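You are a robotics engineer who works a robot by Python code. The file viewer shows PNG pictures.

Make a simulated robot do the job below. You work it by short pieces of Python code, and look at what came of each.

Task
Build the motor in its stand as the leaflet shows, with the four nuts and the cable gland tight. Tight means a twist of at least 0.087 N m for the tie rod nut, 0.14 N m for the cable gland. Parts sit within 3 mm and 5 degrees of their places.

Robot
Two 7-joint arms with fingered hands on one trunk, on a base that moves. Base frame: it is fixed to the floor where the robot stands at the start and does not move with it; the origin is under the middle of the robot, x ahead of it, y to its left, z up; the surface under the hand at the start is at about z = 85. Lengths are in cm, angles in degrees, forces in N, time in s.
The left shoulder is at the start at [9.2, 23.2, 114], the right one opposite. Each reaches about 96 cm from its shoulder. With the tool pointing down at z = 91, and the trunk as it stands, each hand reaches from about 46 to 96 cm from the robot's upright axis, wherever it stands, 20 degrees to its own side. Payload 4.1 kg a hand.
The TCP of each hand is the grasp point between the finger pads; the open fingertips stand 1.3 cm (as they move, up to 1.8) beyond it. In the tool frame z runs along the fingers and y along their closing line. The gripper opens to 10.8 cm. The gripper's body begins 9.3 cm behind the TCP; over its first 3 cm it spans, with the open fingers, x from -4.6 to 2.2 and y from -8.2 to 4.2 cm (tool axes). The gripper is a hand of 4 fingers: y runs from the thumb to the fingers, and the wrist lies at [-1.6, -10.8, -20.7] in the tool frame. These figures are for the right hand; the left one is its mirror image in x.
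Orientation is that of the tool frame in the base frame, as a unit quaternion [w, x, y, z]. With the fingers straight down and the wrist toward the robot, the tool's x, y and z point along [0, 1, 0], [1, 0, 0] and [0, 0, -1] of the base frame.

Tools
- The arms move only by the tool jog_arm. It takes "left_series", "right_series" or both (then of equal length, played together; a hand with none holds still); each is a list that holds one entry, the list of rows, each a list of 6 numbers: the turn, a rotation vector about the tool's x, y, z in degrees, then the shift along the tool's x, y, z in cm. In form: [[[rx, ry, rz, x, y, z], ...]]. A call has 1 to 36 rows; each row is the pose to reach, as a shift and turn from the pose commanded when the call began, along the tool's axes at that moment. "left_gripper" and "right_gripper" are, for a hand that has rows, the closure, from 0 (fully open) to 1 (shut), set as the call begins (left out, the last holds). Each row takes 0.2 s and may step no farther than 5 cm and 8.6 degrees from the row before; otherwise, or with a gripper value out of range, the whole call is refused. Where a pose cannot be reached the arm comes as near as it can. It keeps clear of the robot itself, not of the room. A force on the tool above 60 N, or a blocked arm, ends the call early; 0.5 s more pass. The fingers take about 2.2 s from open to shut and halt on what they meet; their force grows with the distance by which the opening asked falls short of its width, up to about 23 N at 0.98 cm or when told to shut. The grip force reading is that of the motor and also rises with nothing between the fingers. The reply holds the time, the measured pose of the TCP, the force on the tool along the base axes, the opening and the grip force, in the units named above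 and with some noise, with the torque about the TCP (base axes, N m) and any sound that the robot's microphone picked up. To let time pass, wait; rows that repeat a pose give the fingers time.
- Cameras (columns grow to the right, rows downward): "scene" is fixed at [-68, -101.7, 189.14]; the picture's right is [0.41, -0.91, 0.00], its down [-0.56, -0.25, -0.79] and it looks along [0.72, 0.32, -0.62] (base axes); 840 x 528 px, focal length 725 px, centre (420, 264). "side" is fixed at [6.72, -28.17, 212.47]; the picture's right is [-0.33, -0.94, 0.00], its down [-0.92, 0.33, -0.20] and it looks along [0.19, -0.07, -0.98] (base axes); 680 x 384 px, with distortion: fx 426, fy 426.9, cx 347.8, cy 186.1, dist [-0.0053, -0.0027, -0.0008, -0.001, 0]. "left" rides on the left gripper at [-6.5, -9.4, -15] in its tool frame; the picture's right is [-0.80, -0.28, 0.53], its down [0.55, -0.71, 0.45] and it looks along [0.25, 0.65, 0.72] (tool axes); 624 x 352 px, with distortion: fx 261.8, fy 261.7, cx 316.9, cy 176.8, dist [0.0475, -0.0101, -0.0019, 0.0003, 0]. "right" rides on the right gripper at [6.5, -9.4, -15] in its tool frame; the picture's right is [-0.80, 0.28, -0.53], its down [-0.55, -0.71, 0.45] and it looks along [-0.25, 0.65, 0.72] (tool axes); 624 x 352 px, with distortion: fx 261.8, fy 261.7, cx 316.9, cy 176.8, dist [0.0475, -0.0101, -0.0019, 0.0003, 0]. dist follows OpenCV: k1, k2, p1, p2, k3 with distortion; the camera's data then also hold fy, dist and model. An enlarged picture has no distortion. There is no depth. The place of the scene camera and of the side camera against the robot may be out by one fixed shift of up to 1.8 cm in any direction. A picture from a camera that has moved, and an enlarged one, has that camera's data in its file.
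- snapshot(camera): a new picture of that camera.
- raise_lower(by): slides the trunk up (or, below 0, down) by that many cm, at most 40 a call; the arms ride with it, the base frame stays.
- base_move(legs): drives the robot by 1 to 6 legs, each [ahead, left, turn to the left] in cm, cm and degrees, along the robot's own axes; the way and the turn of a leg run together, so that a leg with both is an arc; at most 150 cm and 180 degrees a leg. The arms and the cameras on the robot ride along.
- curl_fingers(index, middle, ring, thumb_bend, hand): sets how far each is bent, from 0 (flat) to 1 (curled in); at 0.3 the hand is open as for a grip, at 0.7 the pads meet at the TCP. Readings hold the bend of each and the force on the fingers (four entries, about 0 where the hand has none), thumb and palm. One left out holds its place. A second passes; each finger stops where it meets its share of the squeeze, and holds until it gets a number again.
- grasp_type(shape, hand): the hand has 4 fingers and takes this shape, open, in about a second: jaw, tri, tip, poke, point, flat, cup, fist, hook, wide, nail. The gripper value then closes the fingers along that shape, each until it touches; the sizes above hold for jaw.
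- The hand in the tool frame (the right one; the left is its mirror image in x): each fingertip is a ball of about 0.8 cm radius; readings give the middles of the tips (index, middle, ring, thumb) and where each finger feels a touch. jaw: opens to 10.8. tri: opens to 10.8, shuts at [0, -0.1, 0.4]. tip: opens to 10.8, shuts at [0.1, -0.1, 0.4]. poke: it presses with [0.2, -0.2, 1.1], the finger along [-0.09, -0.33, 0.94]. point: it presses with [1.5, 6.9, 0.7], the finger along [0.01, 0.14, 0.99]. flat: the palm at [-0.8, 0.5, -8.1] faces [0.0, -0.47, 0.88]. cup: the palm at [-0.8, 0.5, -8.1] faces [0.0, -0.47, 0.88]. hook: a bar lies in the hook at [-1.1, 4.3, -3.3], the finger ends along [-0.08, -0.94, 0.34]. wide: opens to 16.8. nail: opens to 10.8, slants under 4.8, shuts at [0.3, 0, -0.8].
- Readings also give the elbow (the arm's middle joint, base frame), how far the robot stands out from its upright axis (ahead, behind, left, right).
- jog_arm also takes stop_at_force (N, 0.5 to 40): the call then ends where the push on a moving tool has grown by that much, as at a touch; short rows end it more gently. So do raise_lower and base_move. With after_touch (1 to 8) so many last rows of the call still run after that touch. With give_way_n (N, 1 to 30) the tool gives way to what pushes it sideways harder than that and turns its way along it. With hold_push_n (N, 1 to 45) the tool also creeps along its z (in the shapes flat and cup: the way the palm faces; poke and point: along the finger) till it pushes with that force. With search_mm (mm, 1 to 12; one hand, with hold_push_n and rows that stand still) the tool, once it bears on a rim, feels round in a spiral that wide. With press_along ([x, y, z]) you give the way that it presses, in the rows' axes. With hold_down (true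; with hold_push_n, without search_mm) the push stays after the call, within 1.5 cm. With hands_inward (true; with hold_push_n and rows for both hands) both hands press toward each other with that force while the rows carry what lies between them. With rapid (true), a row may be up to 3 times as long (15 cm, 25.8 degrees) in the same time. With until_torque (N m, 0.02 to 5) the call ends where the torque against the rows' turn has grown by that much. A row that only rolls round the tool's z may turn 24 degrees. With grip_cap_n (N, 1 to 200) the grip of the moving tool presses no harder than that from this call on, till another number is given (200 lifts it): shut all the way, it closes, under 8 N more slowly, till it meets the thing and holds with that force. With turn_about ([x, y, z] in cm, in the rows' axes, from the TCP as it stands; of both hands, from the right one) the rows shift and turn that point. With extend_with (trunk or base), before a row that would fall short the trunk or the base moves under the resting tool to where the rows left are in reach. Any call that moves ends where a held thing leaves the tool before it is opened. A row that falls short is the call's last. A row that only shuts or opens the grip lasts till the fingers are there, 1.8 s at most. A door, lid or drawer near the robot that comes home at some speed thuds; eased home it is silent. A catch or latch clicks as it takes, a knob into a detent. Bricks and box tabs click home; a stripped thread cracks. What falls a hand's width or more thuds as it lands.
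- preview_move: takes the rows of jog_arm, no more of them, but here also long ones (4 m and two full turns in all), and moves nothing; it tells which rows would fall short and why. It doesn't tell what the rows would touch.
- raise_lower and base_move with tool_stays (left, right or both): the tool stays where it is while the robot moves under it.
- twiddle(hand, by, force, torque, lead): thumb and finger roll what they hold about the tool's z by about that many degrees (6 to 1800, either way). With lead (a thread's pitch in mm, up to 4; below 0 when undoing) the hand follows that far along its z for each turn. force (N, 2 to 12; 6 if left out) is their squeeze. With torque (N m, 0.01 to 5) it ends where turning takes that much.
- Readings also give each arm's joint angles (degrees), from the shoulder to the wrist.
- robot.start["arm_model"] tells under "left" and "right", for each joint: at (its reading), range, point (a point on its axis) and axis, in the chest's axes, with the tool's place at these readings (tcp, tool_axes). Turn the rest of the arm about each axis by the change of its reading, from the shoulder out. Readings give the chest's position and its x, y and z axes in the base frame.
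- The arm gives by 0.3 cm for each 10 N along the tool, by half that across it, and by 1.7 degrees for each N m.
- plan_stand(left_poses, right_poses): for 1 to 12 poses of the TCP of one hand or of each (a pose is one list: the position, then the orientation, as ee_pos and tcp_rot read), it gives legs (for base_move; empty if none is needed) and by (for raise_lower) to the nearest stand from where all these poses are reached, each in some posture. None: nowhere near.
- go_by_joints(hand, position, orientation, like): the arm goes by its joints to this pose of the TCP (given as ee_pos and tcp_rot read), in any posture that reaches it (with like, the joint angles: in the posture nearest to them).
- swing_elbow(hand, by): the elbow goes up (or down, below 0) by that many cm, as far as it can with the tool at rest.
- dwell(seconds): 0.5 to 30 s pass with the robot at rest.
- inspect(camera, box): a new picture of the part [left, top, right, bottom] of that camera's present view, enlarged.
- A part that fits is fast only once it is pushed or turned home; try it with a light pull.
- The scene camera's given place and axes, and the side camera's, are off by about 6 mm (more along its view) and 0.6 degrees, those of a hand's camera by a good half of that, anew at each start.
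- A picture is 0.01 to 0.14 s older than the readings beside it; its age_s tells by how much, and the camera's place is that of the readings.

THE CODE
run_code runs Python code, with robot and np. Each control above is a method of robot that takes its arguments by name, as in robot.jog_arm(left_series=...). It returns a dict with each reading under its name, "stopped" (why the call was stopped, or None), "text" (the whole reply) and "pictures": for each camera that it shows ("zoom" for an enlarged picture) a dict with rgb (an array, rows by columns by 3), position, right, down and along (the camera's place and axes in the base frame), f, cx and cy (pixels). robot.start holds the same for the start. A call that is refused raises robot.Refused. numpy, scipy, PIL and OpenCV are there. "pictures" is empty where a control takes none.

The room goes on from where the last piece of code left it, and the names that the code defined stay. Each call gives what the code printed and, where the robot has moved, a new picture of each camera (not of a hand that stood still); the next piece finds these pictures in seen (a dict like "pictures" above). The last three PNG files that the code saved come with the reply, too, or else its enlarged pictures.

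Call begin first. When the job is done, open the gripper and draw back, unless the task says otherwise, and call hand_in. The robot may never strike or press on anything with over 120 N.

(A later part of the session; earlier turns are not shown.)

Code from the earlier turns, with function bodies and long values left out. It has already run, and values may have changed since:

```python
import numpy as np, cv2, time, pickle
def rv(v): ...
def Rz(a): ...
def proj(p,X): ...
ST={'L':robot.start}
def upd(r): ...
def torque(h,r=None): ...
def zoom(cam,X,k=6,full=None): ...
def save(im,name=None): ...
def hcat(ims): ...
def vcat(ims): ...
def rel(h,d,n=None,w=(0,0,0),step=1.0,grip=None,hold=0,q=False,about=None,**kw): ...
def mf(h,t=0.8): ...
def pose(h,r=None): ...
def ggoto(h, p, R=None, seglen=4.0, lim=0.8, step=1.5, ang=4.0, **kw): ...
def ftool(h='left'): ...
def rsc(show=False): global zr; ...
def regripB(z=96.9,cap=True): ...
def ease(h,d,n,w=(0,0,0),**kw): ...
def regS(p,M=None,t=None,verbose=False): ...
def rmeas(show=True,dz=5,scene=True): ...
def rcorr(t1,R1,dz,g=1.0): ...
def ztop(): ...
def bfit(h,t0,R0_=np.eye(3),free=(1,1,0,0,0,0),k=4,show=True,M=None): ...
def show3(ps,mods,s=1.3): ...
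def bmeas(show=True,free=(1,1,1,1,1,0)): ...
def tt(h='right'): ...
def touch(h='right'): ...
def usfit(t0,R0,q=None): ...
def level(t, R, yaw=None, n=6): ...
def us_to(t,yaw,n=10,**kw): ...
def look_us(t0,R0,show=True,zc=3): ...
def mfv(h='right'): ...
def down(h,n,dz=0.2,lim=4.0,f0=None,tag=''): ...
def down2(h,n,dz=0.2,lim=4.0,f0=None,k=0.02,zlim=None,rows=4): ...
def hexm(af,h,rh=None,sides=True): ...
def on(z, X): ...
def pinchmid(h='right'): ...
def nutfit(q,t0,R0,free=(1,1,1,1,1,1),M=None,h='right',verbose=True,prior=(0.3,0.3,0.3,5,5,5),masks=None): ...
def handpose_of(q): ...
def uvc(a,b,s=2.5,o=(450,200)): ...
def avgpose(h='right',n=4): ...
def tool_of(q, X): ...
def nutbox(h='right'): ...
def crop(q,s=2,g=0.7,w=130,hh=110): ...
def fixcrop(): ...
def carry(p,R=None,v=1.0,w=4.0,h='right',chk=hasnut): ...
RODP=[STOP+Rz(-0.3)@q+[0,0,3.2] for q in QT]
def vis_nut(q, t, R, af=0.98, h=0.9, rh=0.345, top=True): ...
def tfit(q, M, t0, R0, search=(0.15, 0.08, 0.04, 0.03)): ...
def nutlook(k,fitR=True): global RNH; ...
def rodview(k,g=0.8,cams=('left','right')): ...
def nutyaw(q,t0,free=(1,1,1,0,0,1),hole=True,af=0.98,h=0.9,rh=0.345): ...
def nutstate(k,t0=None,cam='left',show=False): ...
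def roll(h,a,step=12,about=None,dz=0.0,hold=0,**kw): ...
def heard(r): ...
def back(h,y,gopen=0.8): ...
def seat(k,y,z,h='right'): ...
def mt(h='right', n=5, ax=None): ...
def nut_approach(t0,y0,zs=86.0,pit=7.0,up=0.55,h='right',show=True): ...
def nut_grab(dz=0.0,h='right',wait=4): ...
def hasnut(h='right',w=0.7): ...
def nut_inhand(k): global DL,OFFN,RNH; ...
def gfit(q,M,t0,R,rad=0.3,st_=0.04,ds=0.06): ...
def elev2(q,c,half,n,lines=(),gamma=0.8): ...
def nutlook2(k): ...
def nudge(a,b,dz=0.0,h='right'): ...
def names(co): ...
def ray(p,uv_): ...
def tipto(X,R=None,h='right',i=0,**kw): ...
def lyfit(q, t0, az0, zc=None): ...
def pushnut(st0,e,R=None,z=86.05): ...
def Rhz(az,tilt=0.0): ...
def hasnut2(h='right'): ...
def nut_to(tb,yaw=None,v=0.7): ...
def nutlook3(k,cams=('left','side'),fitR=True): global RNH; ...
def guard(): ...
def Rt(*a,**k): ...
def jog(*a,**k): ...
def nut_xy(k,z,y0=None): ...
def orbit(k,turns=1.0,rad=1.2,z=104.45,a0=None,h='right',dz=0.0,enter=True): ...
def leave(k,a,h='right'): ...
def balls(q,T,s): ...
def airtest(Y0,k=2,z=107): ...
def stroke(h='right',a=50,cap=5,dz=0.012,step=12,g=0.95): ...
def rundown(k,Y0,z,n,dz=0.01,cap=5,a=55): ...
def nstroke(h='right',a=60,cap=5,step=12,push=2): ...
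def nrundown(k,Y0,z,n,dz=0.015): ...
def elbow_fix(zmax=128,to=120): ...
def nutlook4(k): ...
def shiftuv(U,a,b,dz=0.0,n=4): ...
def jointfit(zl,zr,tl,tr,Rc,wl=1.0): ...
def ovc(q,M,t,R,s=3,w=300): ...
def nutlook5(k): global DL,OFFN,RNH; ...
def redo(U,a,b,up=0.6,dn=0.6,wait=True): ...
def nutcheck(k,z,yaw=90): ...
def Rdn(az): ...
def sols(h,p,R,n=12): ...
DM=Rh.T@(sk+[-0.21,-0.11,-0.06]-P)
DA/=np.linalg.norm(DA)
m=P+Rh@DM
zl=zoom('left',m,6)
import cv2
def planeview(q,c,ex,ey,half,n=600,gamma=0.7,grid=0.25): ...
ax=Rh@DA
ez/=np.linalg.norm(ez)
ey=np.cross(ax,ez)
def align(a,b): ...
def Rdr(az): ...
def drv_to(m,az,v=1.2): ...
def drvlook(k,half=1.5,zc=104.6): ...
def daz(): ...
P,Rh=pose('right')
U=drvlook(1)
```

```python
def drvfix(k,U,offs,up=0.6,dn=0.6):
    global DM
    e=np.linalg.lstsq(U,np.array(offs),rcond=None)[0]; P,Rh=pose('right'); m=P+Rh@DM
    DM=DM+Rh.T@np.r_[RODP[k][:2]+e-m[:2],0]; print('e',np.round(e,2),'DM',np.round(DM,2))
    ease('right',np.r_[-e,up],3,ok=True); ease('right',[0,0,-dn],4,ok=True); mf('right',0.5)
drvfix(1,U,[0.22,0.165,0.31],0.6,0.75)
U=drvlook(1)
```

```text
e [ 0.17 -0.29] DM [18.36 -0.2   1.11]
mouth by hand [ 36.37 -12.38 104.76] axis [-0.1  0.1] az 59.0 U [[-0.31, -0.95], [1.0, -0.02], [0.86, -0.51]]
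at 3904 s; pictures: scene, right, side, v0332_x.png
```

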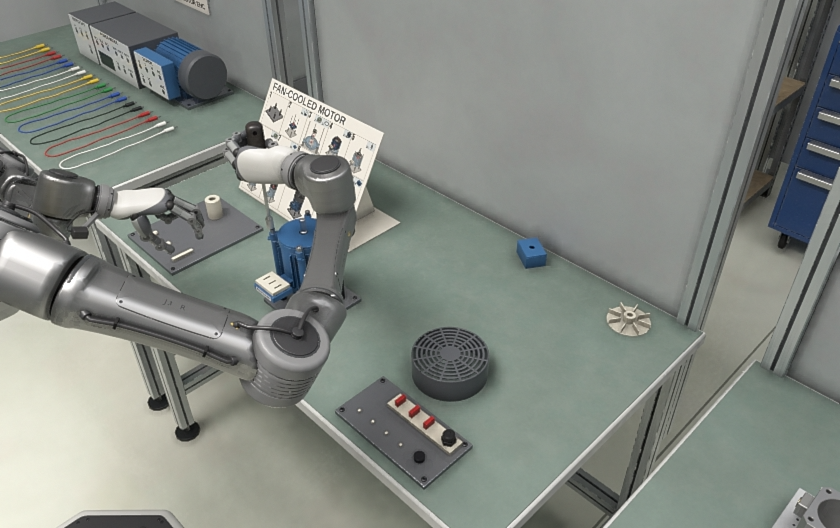

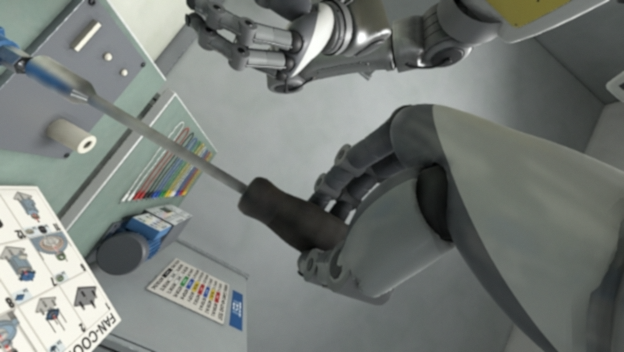

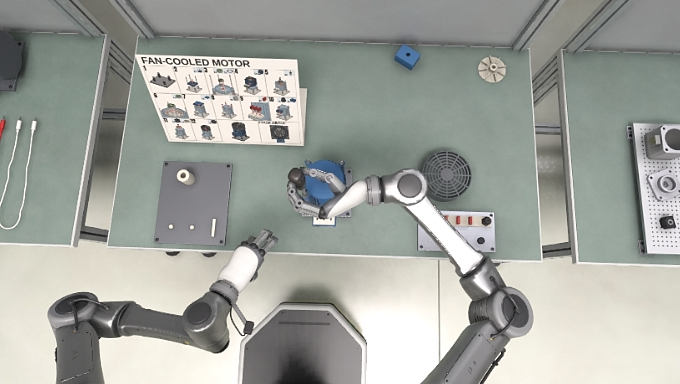

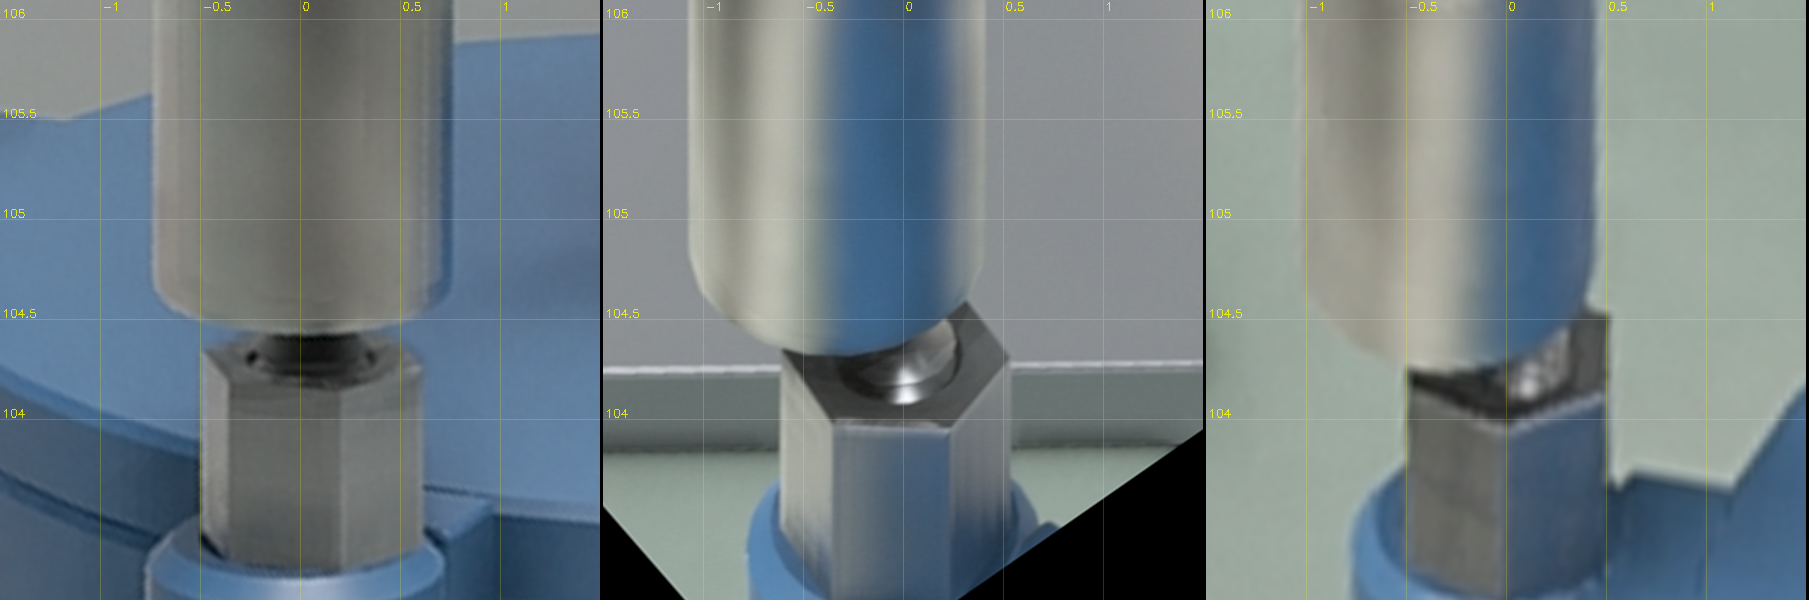

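```python
from scipy.ndimage import gaussian_filter1d
def band(q,c,z0,z1,half=1.6,n=321):
    d=q['position']-c; d[2]=0; d/=np.linalg.norm(d); u=np.cross([0,0,1.],d); s=np.linspace(-half,half,n); zs=np.linspace(z0,z1,12)
    X=np.r_[c[:2],0][None,None]+s[None,:,None]*u+zs[:,None,None]*np.array([0,0,1.])
    uv=np.array(proj(q,X.reshape(-1,3))).reshape(12,n,2).astype(np.float32)
    im=cv2.remap(q['rgb'].astype(np.float32),uv[...,0],uv[...,1],cv2.INTER_LINEAR,borderMode=cv2.BORDER_REPLICATE).mean(0)
    g=np.linalg.norm(gaussian_filter1d(im,1.5,axis=0,order=1),axis=1); return s,g,u
def pair(s,g,w0,w1,cmax,c0=0.0):
    G=np.sqrt(g[:,None]*g[None,:]); W=s[None,:]-s[:,None]; C=(s[None,:]+s[:,None])/2
    G=G*((W>=w0)&(W<=w1)&(np.abs(C-c0)<=cmax)); i,j=np.unravel_index(G.argmax(),G.shape); return (s[i]+s[j])/2,s[j]-s[i],G.max()
def drvmeas(k,cams=('left','right','scene'),show=False,zs=None):
    P,Rh=pose('right'); m=P+Rh@DM; c=np.r_[RODP[k][:2],104.6]; U=[];o=[];ims=[]; info=[]
    for cam in cams:
        q=zoom(cam,c+([0,0,0.7] if cam=='right' else 0),6 if cam!='right' else 4.5)
        s,g,u=band(q,c,m[2]+0.3,m[2]+1.1); a=pair(s,g,1.43,1.56,0.7)
        s,g,u=band(q,c,103.65,103.95); b=pair(s,g,0.98,1.18,0.22)
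        U.append(u[:2]); o.append(a[0]-b[0]); info.append(np.round([a[0],a[1],b[0],b[1]],2).tolist())
        if show:
            L=[(np.r_[c[:2],z0]+(x+sg*w/2)*u,np.r_[c[:2],z1]+(x+sg*w/2)*u,(255,0,0)) for (x,w,_),z0,z1 in ((a,m[2]+0.3,m[2]+1.1),(b,103.65,103.95)) for sg in (-1,1)]
            ims.append(elev2(q,c,1.5,500,L)[0])
    U=np.array(U); o=np.array(o); e=np.linalg.lstsq(U,o,rcond=None)[0]
    print('e',np.round(e,2),'res',np.round(o-U@e,2),'hand e',np.round(m[:2]-RODP[k][:2],2),'z %.2f az %.1f'%(m[2],daz()),info)
    if show: save(hcat(ims))
    return e,np.abs(o-U@e).max()
e,res=drvmeas(1)
for it in range(4):
    if np.linalg.norm(e)<0.06 or res>0.08: break
    ease('right',np.r_[-0.7*e,0],3,ok=True); mf('right',0.5); e,res=drvmeas(1)
e,res=drvmeas(1,show=True)
```

```text
e [-0.28  0.14] res [-0.01 -0.01  0.01] hand e [-0.11  0.06] z 104.76 az 59.0 [[0.01, 1.5, 0.06, 1.12], [-0.36, 1.43, -0.06, 1.12], [-0.28, 1.46, 0.02, 1.01]]
e [-0.06  0.09] res [-0.01 -0.02  0.02] hand e [ 0.15 -0.11] z 104.66 az 59.0 [[-0.01, 1.49, 0.07, 1.12], [-0.09, 1.44, -0.01, 1.16], [-0.06, 1.46, 0.02, 1.01]]
e [ 0.01 -0.02] res [-0.01 -0.02  0.02] hand e [ 0.25 -0.18] z 104.75 az 59.0 [[0.07, 1.48, 0.07, 1.11], [0.01, 1.45, 0.02, 1.16], [0.05, 1.47, 0.02, 1.01]]
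e [ 0.01 -0.02] res [-0.01 -0.02  0.02] hand e [ 0.25 -0.18] z 104.75 az 59.0 [[0.07, 1.48, 0.07, 1.11], [0.01, 1.45, 0.02, 1.16], [0.05, 1.47, 0.02, 1.01]]
at 3908 s; pictures: scene, right, side, v0333_x.png
```

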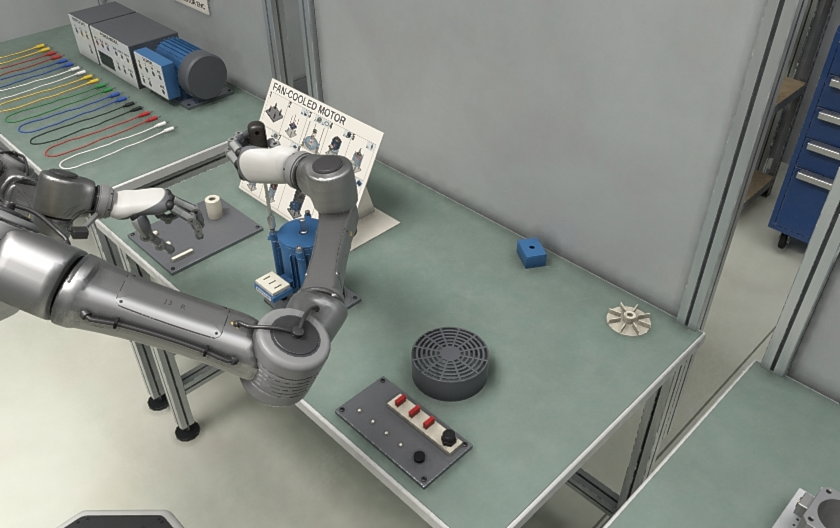

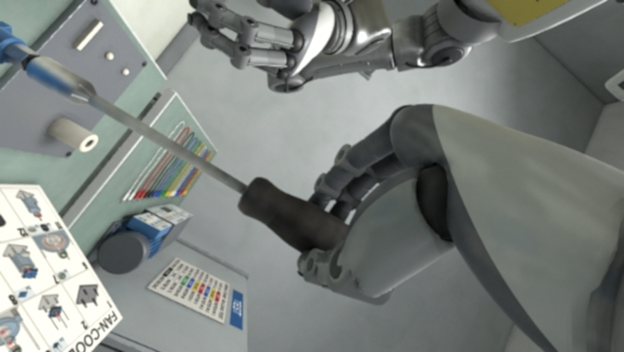

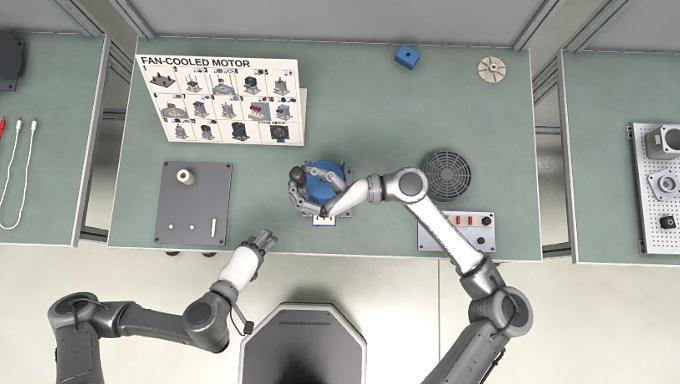

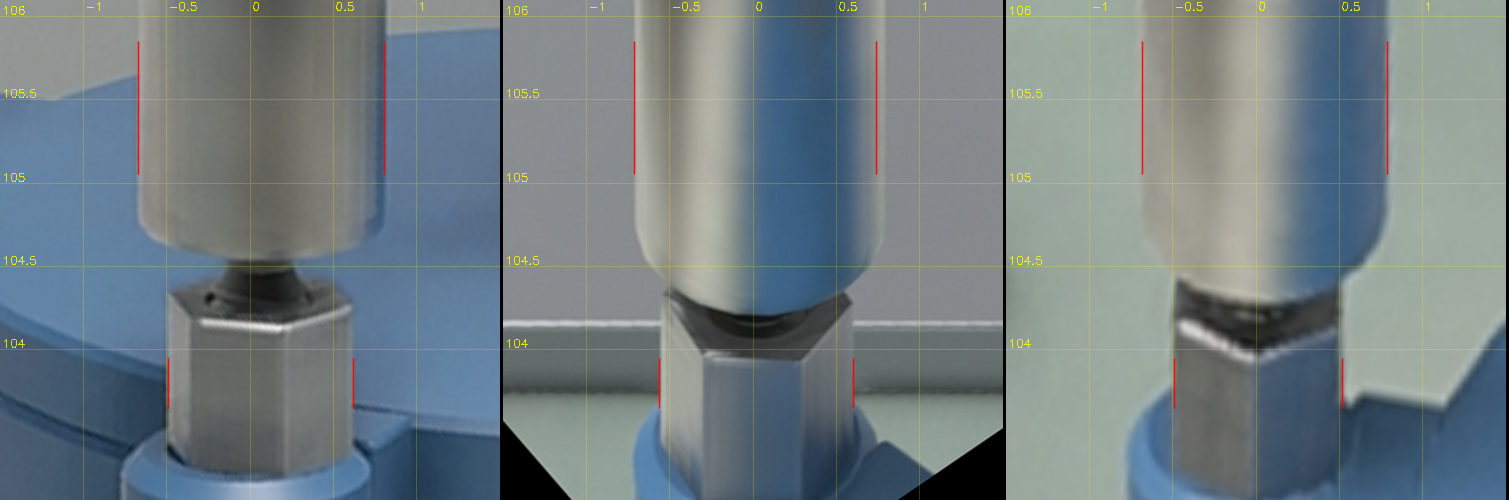

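```python
T0,F0,sd=mt('right',4); print(T0,F0,sd)
r=rel('right',[0,0,-1.15],n=8,ok=True,stop_at_force=3.0); mf('right',0.5); print(mfv('right'),touch('right'),heard(r))
U=drvlook(1)
```

```text
[ 0.002  0.001 -0.007] [ 0.122  0.304 -1.157] 0.0082915619758885
R p [ 36.16 -12.61 121.98] ypr [149.   -0.8 -87.4] F [ 0.4 -0.3 -1.5] T [-0.02  0.02  0.01] w 2.4 g 22.7 stop: None
    right_touch: [[0.89, 1.31, 0.39], [-1.03, 1.28, 0.43], [-2.71, 1.02, 0.0], [-0.13, -1.8, 0.27]]
[ 0.157 -0.186 -1.5  ] [[0.89, 1.25, 0.43], [-1.02, 1.29, 0.34], [-2.67, 1.0, 0.02], [-0.06, -1.84, 0.3]] []
mouth by hand [ 36.68 -12.59 103.62] axis [-0.1  0.1] az 59.0 U [[-0.31, -0.95], [1.0, -0.0], [0.86, -0.51]]
at 3912 s; pictures: scene, right, side, v0334_x.png
```

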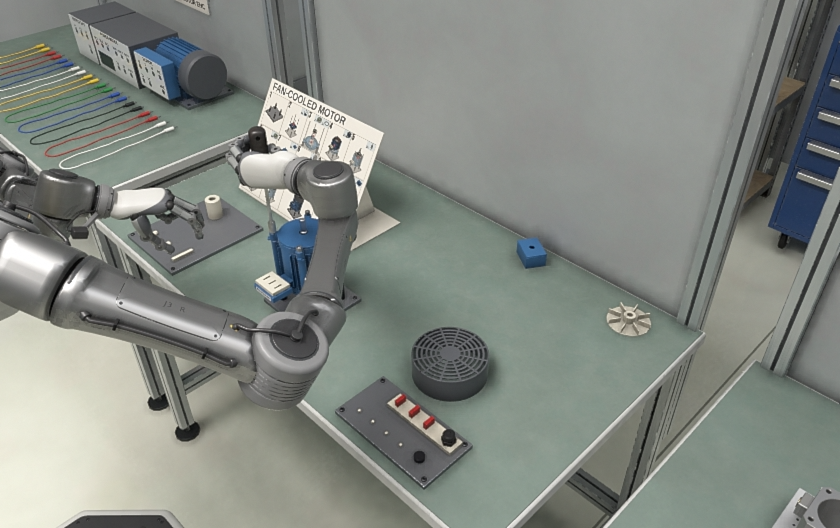

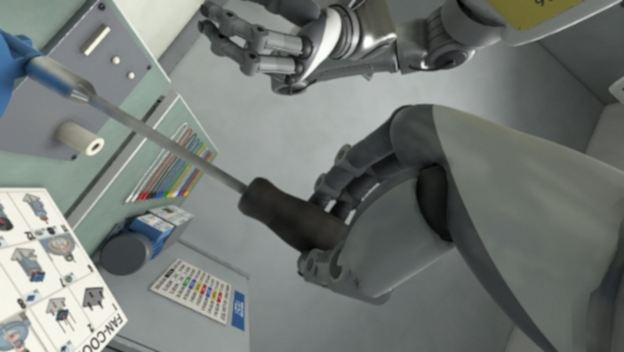

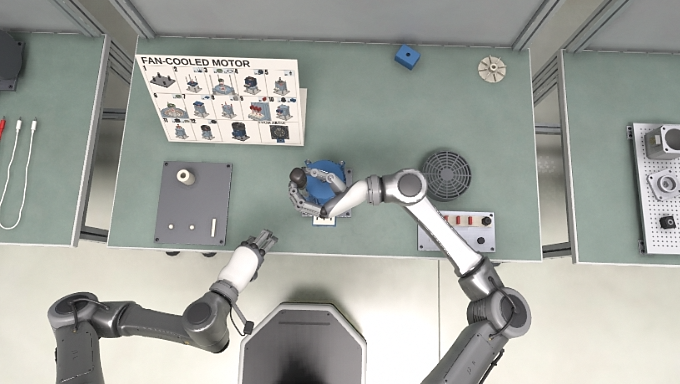

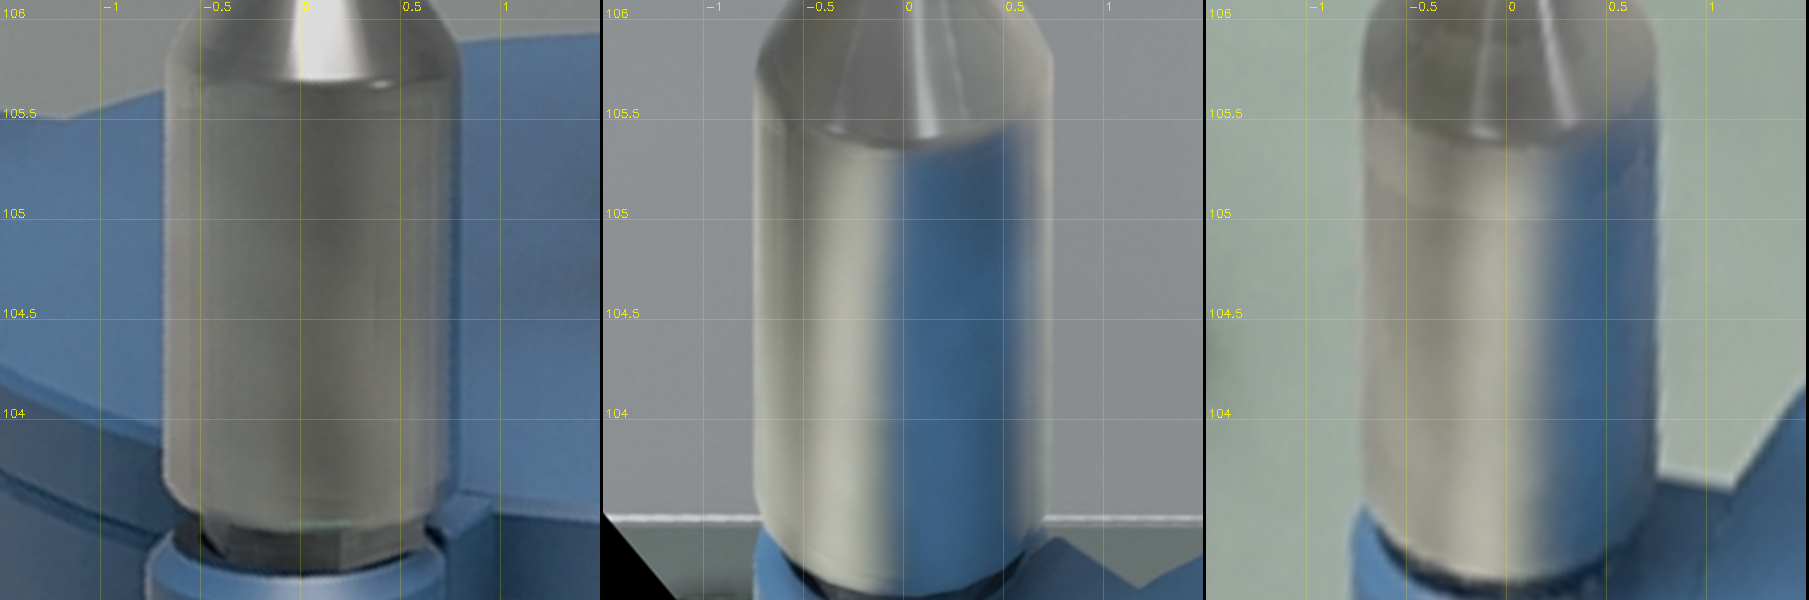

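```python
def dturn(a,n=None):
    Rh=pose('right')[1]; w=Rh.T@np.array([0,0,-a*1.0]); n=n or max(2,int(np.ceil(abs(a)/3)))
    return jog('right',[list(w*(i+1)/n)+[0,0,0] for i in range(n)],ok=True,turn_about=list(DM))
def strip(k):
    q=zoom('left',np.r_[RODP[k][:2],103.6],6); return elev2(q,np.r_[RODP[k][:2],103.55],0.9,300,gamma=0.6)[0][90:230]
def tighten(k,target=0.13,step=5,azmin=22,nmax=14):
    global DM
    P,Rh=avgpose('right',2); DM=DM+Rh.T@np.r_[RODP[k][:2]-(P+Rh@DM)[:2],0]; ims=[strip(k)]; T=np.zeros(3)
    for i in range(nmax):
        s=step if T[2]<0.04 else (3 if T[2]<0.1 else 2)
        if daz()-s<azmin: print('range end'); break
        r=dturn(s); T,F,sd=mt('right',2 if T[2]<0.03 else 4,ax=RODP[k][:2]); ims.append(strip(k))
        print('az %.1f Tz %.3f (sd %.3f)'%(daz(),T[2],sd),'Txy',np.round(T[:2],2),'F',np.round(F,1),r['right_finger forces'],r['stopped'] or '',heard(r))
        if heard(r) or r['stopped'] or abs(T[2])>target: break
    while len(ims)%5: ims.append(ims[0]*0)
    save(vcat([hcat(ims[i:i+5]) for i in range(0,len(ims),5)])); return T[2]
tighten(1,target=0.09,nmax=7)
```

```text
az 54.4 Tz 0.016 (sd 0.015) Txy [-0.01 -0.03] F [-0.  -0.4 -1.3] [11.3, 6.4, 3.7, 0.0, 21.4, 0.0]  []
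az 49.2 Tz 0.010 (sd 0.021) Txy [ 0.01 -0.03] F [-0.1  0.  -0.7] [11.3, 6.2, 3.5, 0.0, 21.0, 0.1]  []
az 44.3 Tz 0.024 (sd 0.006) Txy [0.01 0.02] F [-0.1  0.4 -0.5] [11.7, 6.7, 3.0, 0.0, 21.1, 0.0]  []
az 39.2 Tz 0.038 (sd 0.001) Txy [ 0.04 -0.01] F [-0.3  0.4  0.3] [11.4, 6.4, 3.8, 0.0, 21.2, 0.1]  []
az 34.0 Tz 0.023 (sd 0.023) Txy [0.05 0.04] F [-0.4  0.4 -0.1] [11.7, 6.5, 3.6, 0.0, 20.7, 0.1]  []
az 29.2 Tz 0.025 (sd 0.005) Txy [ 0.01 -0.  ] F [-0.1 -0.   2.6] [11.0, 6.4, 3.7, 0.0, 21.1, 0.0]  []
az 24.3 Tz 0.014 (sd 0.045) Txy [-0.03 -0.  ] F [-0.2  0.3  0.3] [11.0, 6.8, 3.8, 0.0, 21.5, 0.0]  []
at 3928 s; pictures: scene, right, side, v0335_x.png
```

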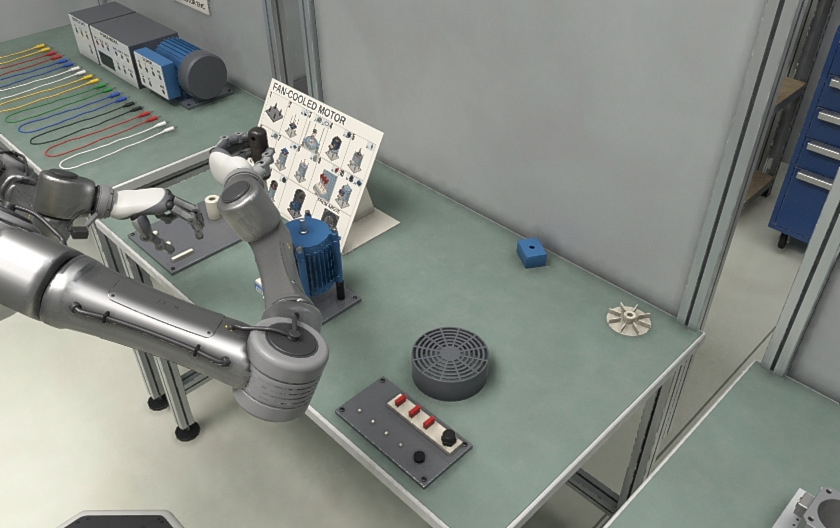

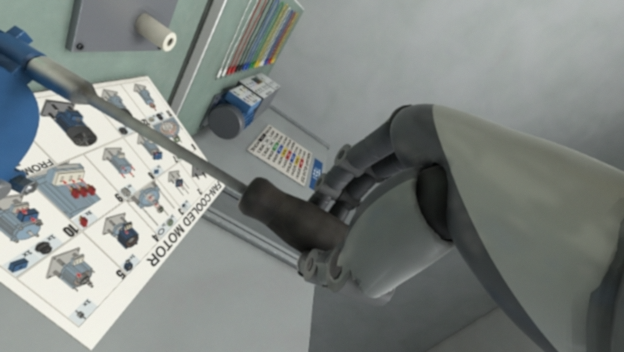

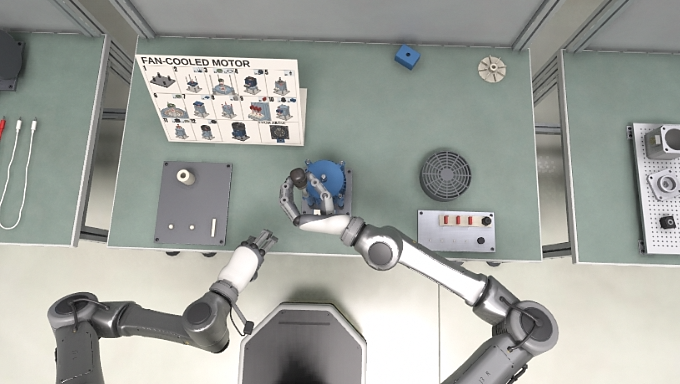

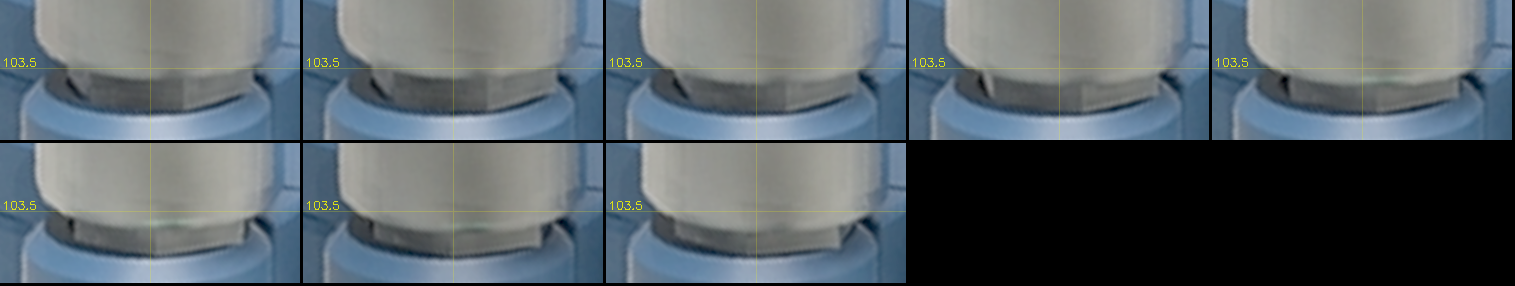

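```python
def centre(k,n=5,tol=0.07):
    for it in range(n+1):
        e,res=drvmeas(k)
        if res>0.06: e,res=drvmeas(k,cams=('left','right'))
        if np.linalg.norm(e)<tol: return True
        if it==n or np.linalg.norm(e)>0.9: return False
        ease('right',np.r_[-0.7*e,0],3,ok=True); mf('right',0.5)
def mouthz(): P,Rh=pose('right'); return (P+Rh@DM)[2]
def dseat(k):
    r=rel('right',[0,0,103.66-mouthz()],n=7,ok=True,stop_at_force=3.0,q=True); mf('right',0.5); f=mfv('right')
    print('seat z %.2f'%mouthz(),np.round(f,1),r['stopped'] or ''); return mouthz()<103.85
def dlift(back=3):
    if back: dturn(-back)
    r=rel('right',[0,0,104.8-mouthz()],n=5,ok=True,stop_at_force=4.0,q=True); print('lift z %.2f'%mouthz(),r['stopped'] or ''); return not r['stopped']
def ratchet(k,back=3):
    if not dlift(back): return False
    ease('right',[0,0,0.3],2,ok=True); dturn(-60,n=12); ease('right',[0,0,104.75-mouthz()],3,ok=True); mf('right',0.5)
    print(ST['L']['right_joint angles'])
    return centre(k) and dseat(k)
ok=ratchet(1); print(ok)
if ok: tighten(1,target=0.09,step=8,nmax=9)
else: drvmeas(1,show=True)
```

```text
lift z 104.86 
[54.5, 42.5, -50.7, 70.5, -25.4, 91.5, -0.5]
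e [-0.06  0.37] res [-0.01 -0.01  0.  ] hand e [0.03 0.16] z 104.77 az 87.0 [[-0.31, 1.5, 0.02, 1.09], [0.14, 1.46, 0.02, 1.13], [-0.22, 1.43, 0.02, 1.12]]
e [0.13 0.09] res [ 0.11  0.13 -0.09] hand e [ 0.17 -0.15] z 104.73 az 87.0 [[-0.04, 1.49, -0.03, 0.98], [0.07, 1.44, -0.22, 1.17], [-0.0, 1.44, 0.02, 1.12]]
e [ 0.38 -0.11] res [ 0. -0.] hand e [ 0.17 -0.15] z 104.73 az 87.0 [[-0.04, 1.49, -0.03, 0.98], [0.07, 1.44, -0.22, 1.17]]
e [-0.19  0.1 ] res [ 0.01  0.01 -0.01] hand e [-0.15 -0.03] z 104.81 az 87.0 [[-0.05, 1.5, -0.03, 0.98], [-0.09, 1.48, 0.02, 1.17], [-0.21, 1.44, 0.02, 1.13]]
e [-0.02  0.05] res [ 0.  0. -0.] hand e [ 0.03 -0.08] z 104.71 az 87.0 [[-0.06, 1.49, -0.03, 0.98], [0.04, 1.44, 0.03, 1.12], [-0.03, 1.43, 0.02, 1.12]]
seat z 103.72 [-0.   0.1 -1.2] 
True
az 79.4 Tz 0.043 (sd 0.025) Txy [0.04 0.01] F [-0.4  0.4 -0.3] [11.4, 7.0, 3.0, 0.0, 21.0, 0.1]  []
az 76.3 Tz 0.074 (sd 0.005) Txy [ 0.03 -0.  ] F [-0.1  0.3 -0.6] [11.7, 6.9, 3.4, 0.0, 21.6, 0.1]  []
az 73.1 Tz 0.094 (sd 0.015) Txy [-0.    0.02] F [-0.1  0.3 -0.4] [11.0, 6.4, 3.1, 0.1, 20.4, 0.1]  []
at 3953 s; pictures: scene, right, side, v0336_x.png
```

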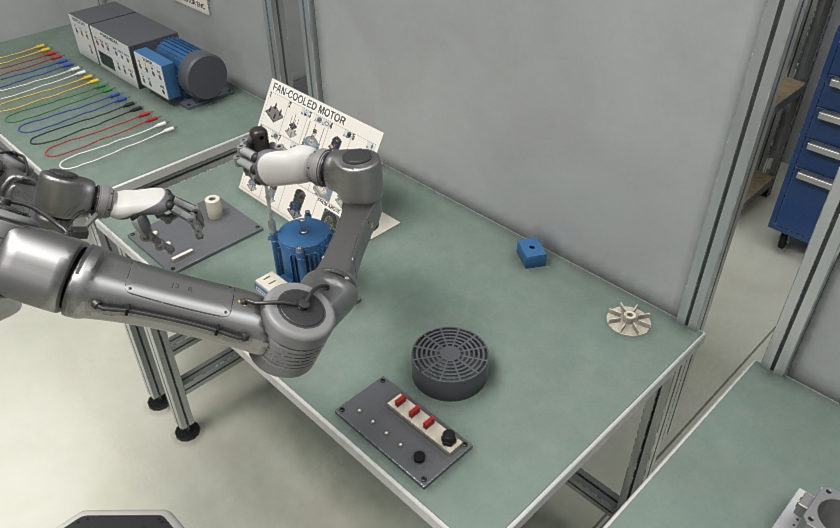

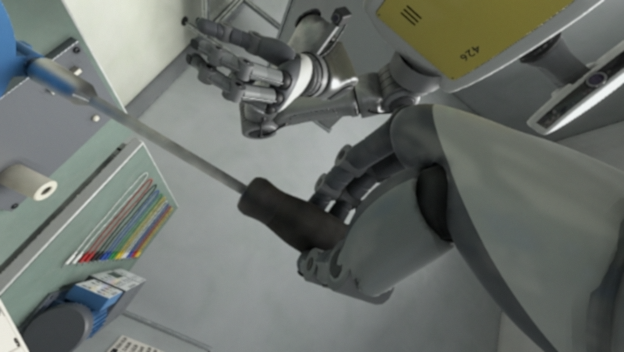

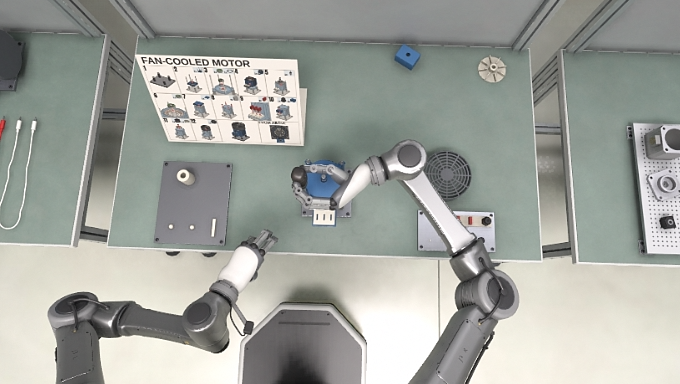

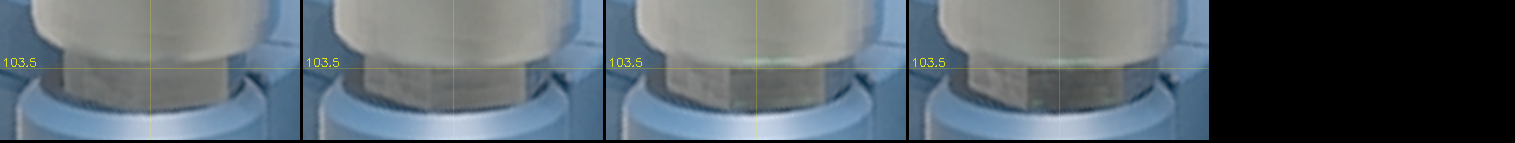

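```python
def finish(k,target=0.135,nmax=8):
    ims=[strip(k)]
    for i in range(nmax):
        r=dturn(2); T,F,sd=mt('right',6,ax=RODP[k][:2]); ims.append(strip(k))
        print('az %.1f Tz %.3f (sd %.3f)'%(daz(),T[2],sd),'Txy',np.round(T[:2],2),'F',np.round(F,1),r['right_finger forces'],r['stopped'] or '',heard(r))
        if heard(r) or r['stopped'] or T[2]>target: break
    T,F,sd=mt('right',8,ax=RODP[k][:2]); print('held Tz %.3f'%T[2],touch('right'))
    while len(ims)%5: ims.append(ims[0]*0)
    save(vcat([hcat(ims[i:i+5]) for i in range(0,len(ims),5)])); return T[2]
TQ={}; TQ[1]=finish(1)
```

```text
az 71.0 Tz 0.122 (sd 0.022) Txy [-0.03 -0.04] F [ 0.2  0.1 -0.8] [11.1, 6.5, 3.3, 0.0, 20.8, 0.0]  []
az 69.1 Tz 0.107 (sd 0.014) Txy [-0.01 -0.02] F [-0.2  0.3 -0. ] [11.0, 6.4, 3.3, 0.0, 20.5, 0.1]  []
az 67.0 Tz 0.089 (sd 0.013) Txy [0.02 0.02] F [-0.3  0.4  0.5] [11.0, 6.5, 3.3, 0.1, 20.5, 0.0]  []
az 64.9 Tz 0.087 (sd 0.013) Txy [-0.01 -0.06] F [ 0.1  0.2 -4.9] [11.5, 6.5, 2.9, 0.0, 20.7, 0.0]  []
az 63.0 Tz 0.108 (sd 0.017) Txy [-0.02 -0.09] F [ 0.5  0.3 -0.8] [10.8, 6.8, 3.0, 0.0, 21.2, 0.0]  []
az 61.3 Tz 0.103 (sd 0.017) Txy [-0.   -0.04] F [-0.   0.2  0.1] [11.0, 6.4, 3.7, 0.1, 21.1, 0.1]  []
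az 59.1 Tz 0.078 (sd 0.021) Txy [ 0.   -0.03] F [ 0.1  0.1 -0.5] [11.3, 6.7, 3.1, 0.0, 20.9, 0.1]  []
az 57.2 Tz 0.116 (sd 0.025) Txy [-0.02 -0.05] F [ 0.3  0.2 -1. ] [10.8, 6.8, 3.2, 0.0, 21.0, 0.0]  []
held Tz 0.109 [[0.89, 1.36, 0.34], [-0.95, 1.51, 0.47], [-2.7, 0.95, -0.01], [-0.09, -1.8, 0.34]]
at 3989 s; pictures: scene, right, side, v0337_x.png
```

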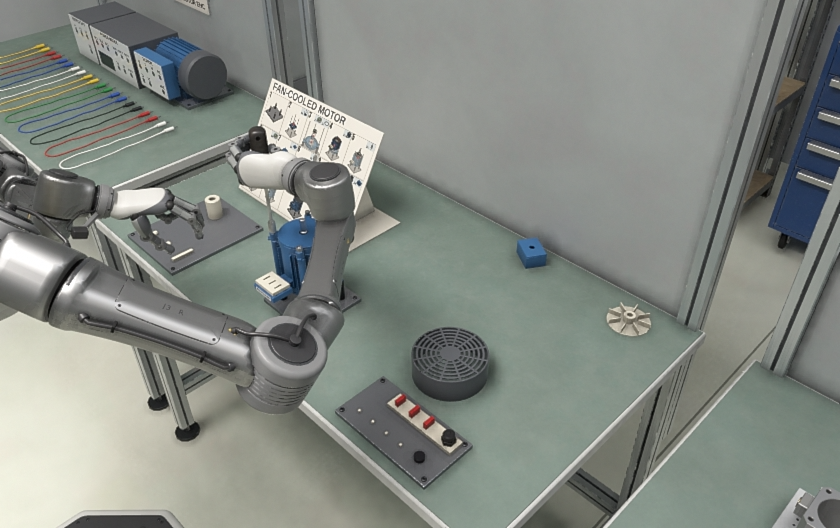

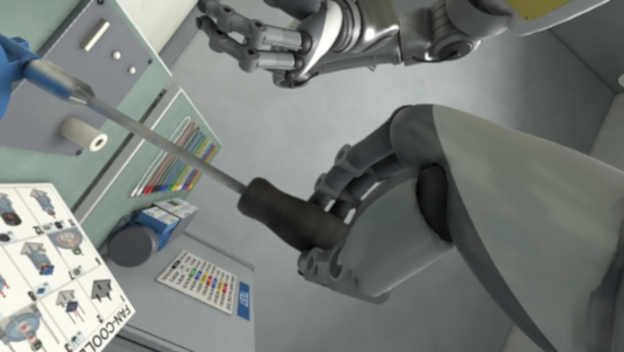

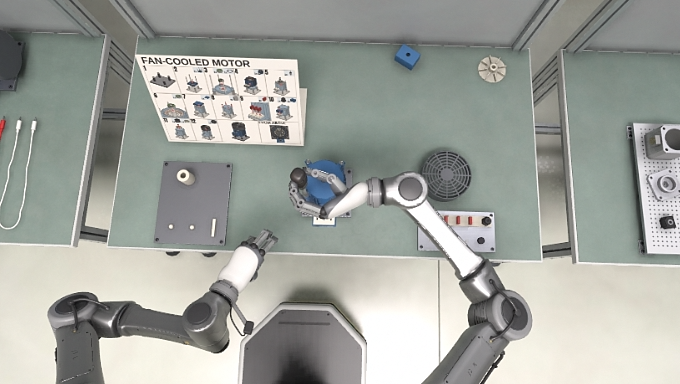

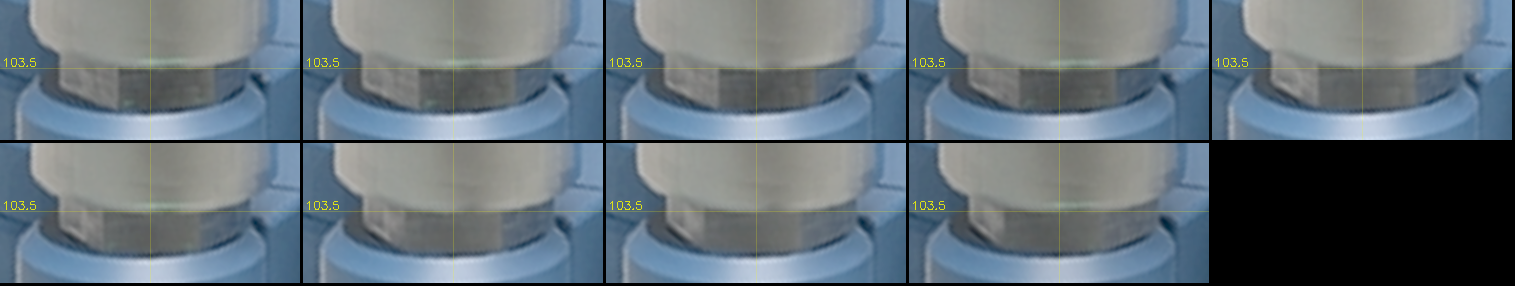

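```python
print(ST['L'].get('heard'))
r=robot.dwell(seconds=0.5); upd(r); print(r['text'])
ims=[]
for X_ in (RODP[1]+[0,0,-2.5],RODP[2]+[0,0,-2.5]):
    q=zoom('left',X_,6); ims.append(elev2(q,X_,3,700)[0])
save(hcat(ims))
```

```text
thud
clock: 3989.5
left_ee_pos: [19.59, -10.83, 104.1]
left_tcp_rot: [0.2, 0.905, 0.366, 0.081]
left_wrist_force: [-0.6, -0.1, 1.3]
left_mean force: [0.11, -0.17, 0.23]
left_torque: [-0.01, 0.01, -0.04]
left_gripper_width: 4.67
left_grip_force: 0.0
left_shape: tri
left_bend: [0.52, 0.52, 0.95, 0.54]
left_finger forces: [0.0, 0.0, 0.0, 0.0, 0.0, 0.0]
left_fingertips: [[-1.05, 3.27, 0.33], [0.88, 3.2, 0.4], [2.67, -0.72, -6.01], [0.26, -3.29, 0.38]]
left_joint angles: [30.2, 41.0, -77.7, 140.8, -21.2, -79.1, 71.5]
left_elbow: [17.33, 34.91, 109.39]
right_ee_pos: [29.19, -24.94, 122.13]
right_tcp_rot: [0.656, -0.226, 0.688, 0.213]
right_wrist_force: [0.0, 0.6, -1.0]
right_mean force: [0.14, 0.16, -1.29]
right_torque: [-0.04, -0.02, 0.07]
right_gripper_width: 2.31
right_grip_force: 23.0
right_shape: jaw
right_bend: [0.62, 0.62, 0.64, 0.58]
right_finger forces: [10.8, 6.7, 3.3, 0.0, 20.7, 0.1]
right_fingertips: [[0.93, 1.86, 0.38], [-0.87, 1.9, 0.39], [-2.74, 1.58, -0.01], [-0.12, -2.31, 0.27]]
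right_touch: [[0.86, 1.36, 0.41], [-0.85, 1.43, 0.35], [-2.71, 0.94, 0.04], [-0.14, -1.87, 0.34]]
right_joint angles: [38.6, 51.4, -42.2, 97.4, -32.0, 52.1, 7.1]
right_elbow: [-12.57, -55.45, 118.08]
trunk travel left (down, up): [-85.7, 8.3]
robot x, y, heading: [-23.43, 2.05, -20.6]
stands out: [62.5, 28.9, 51.6, 58.3]
chest position: [-23.41, 1.86, 134.91]
chest axes: [[0.9352, -0.3542, -0.0035], [0.3542, 0.9352, 0.0004], [0.0031, -0.0017, 1.0]]
at 3990 s; pictures: scene, side, v0338_x.png
```

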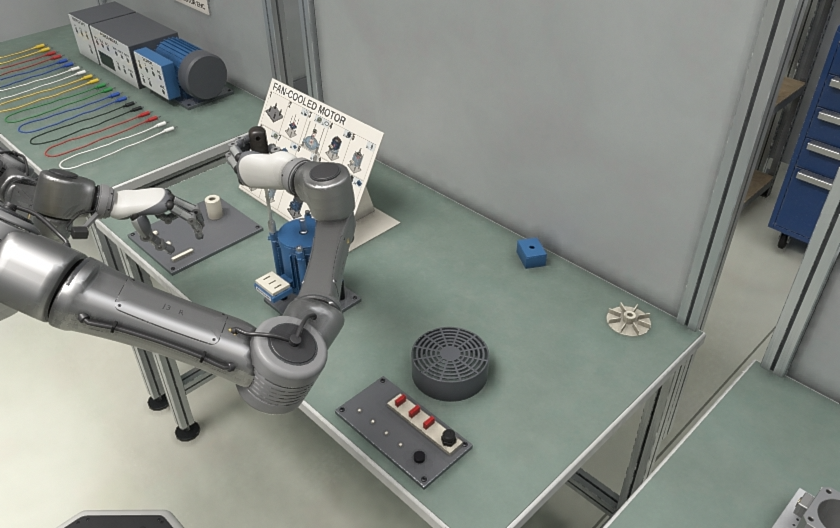

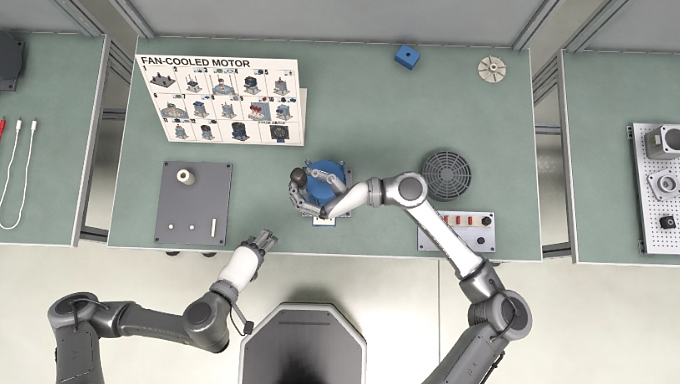

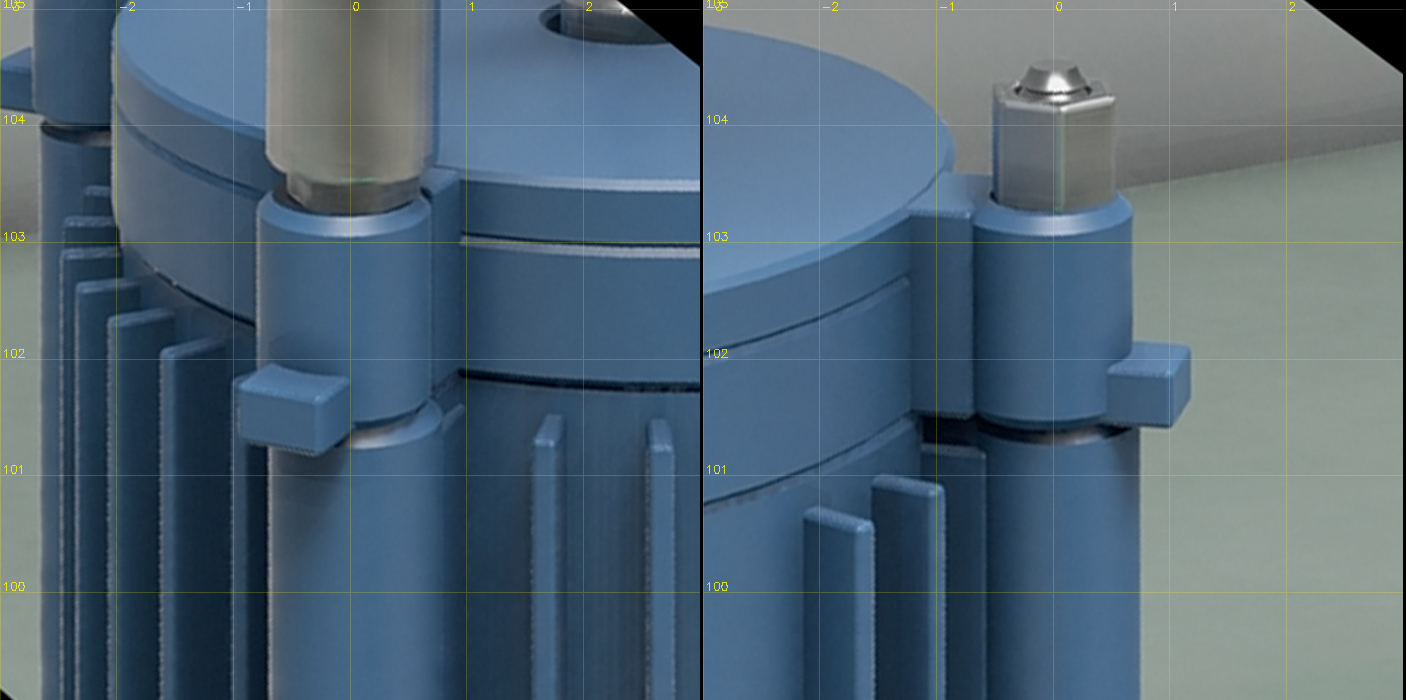

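```python
k=1
T,F,sd=mt('right',8,ax=RODP[k][:2]); print('before %.3f'%T[2],np.round(F,1))
for i in range(2):
    r=dturn(1.0,n=10); t0_=torque('right')[2]; T,F,sd=mt('right',10,ax=RODP[k][:2]); print('az %.1f end %.2f Tz %.3f (sd %.3f)'%(daz(),t0_,T[2],sd),np.round(F,1),heard(r),ST['L']['heard'])
```

```text
before 0.098 [ 0.2  0.2 -0.9]
az 56.3 end 0.13 Tz 0.118 (sd 0.012) [-0.2  0.4 -0.1] [] thud
az 55.3 end 0.14 Tz 0.111 (sd 0.022) [-0.   0.1 -4. ] [] thud
at 4009 s; pictures: scene, side
```

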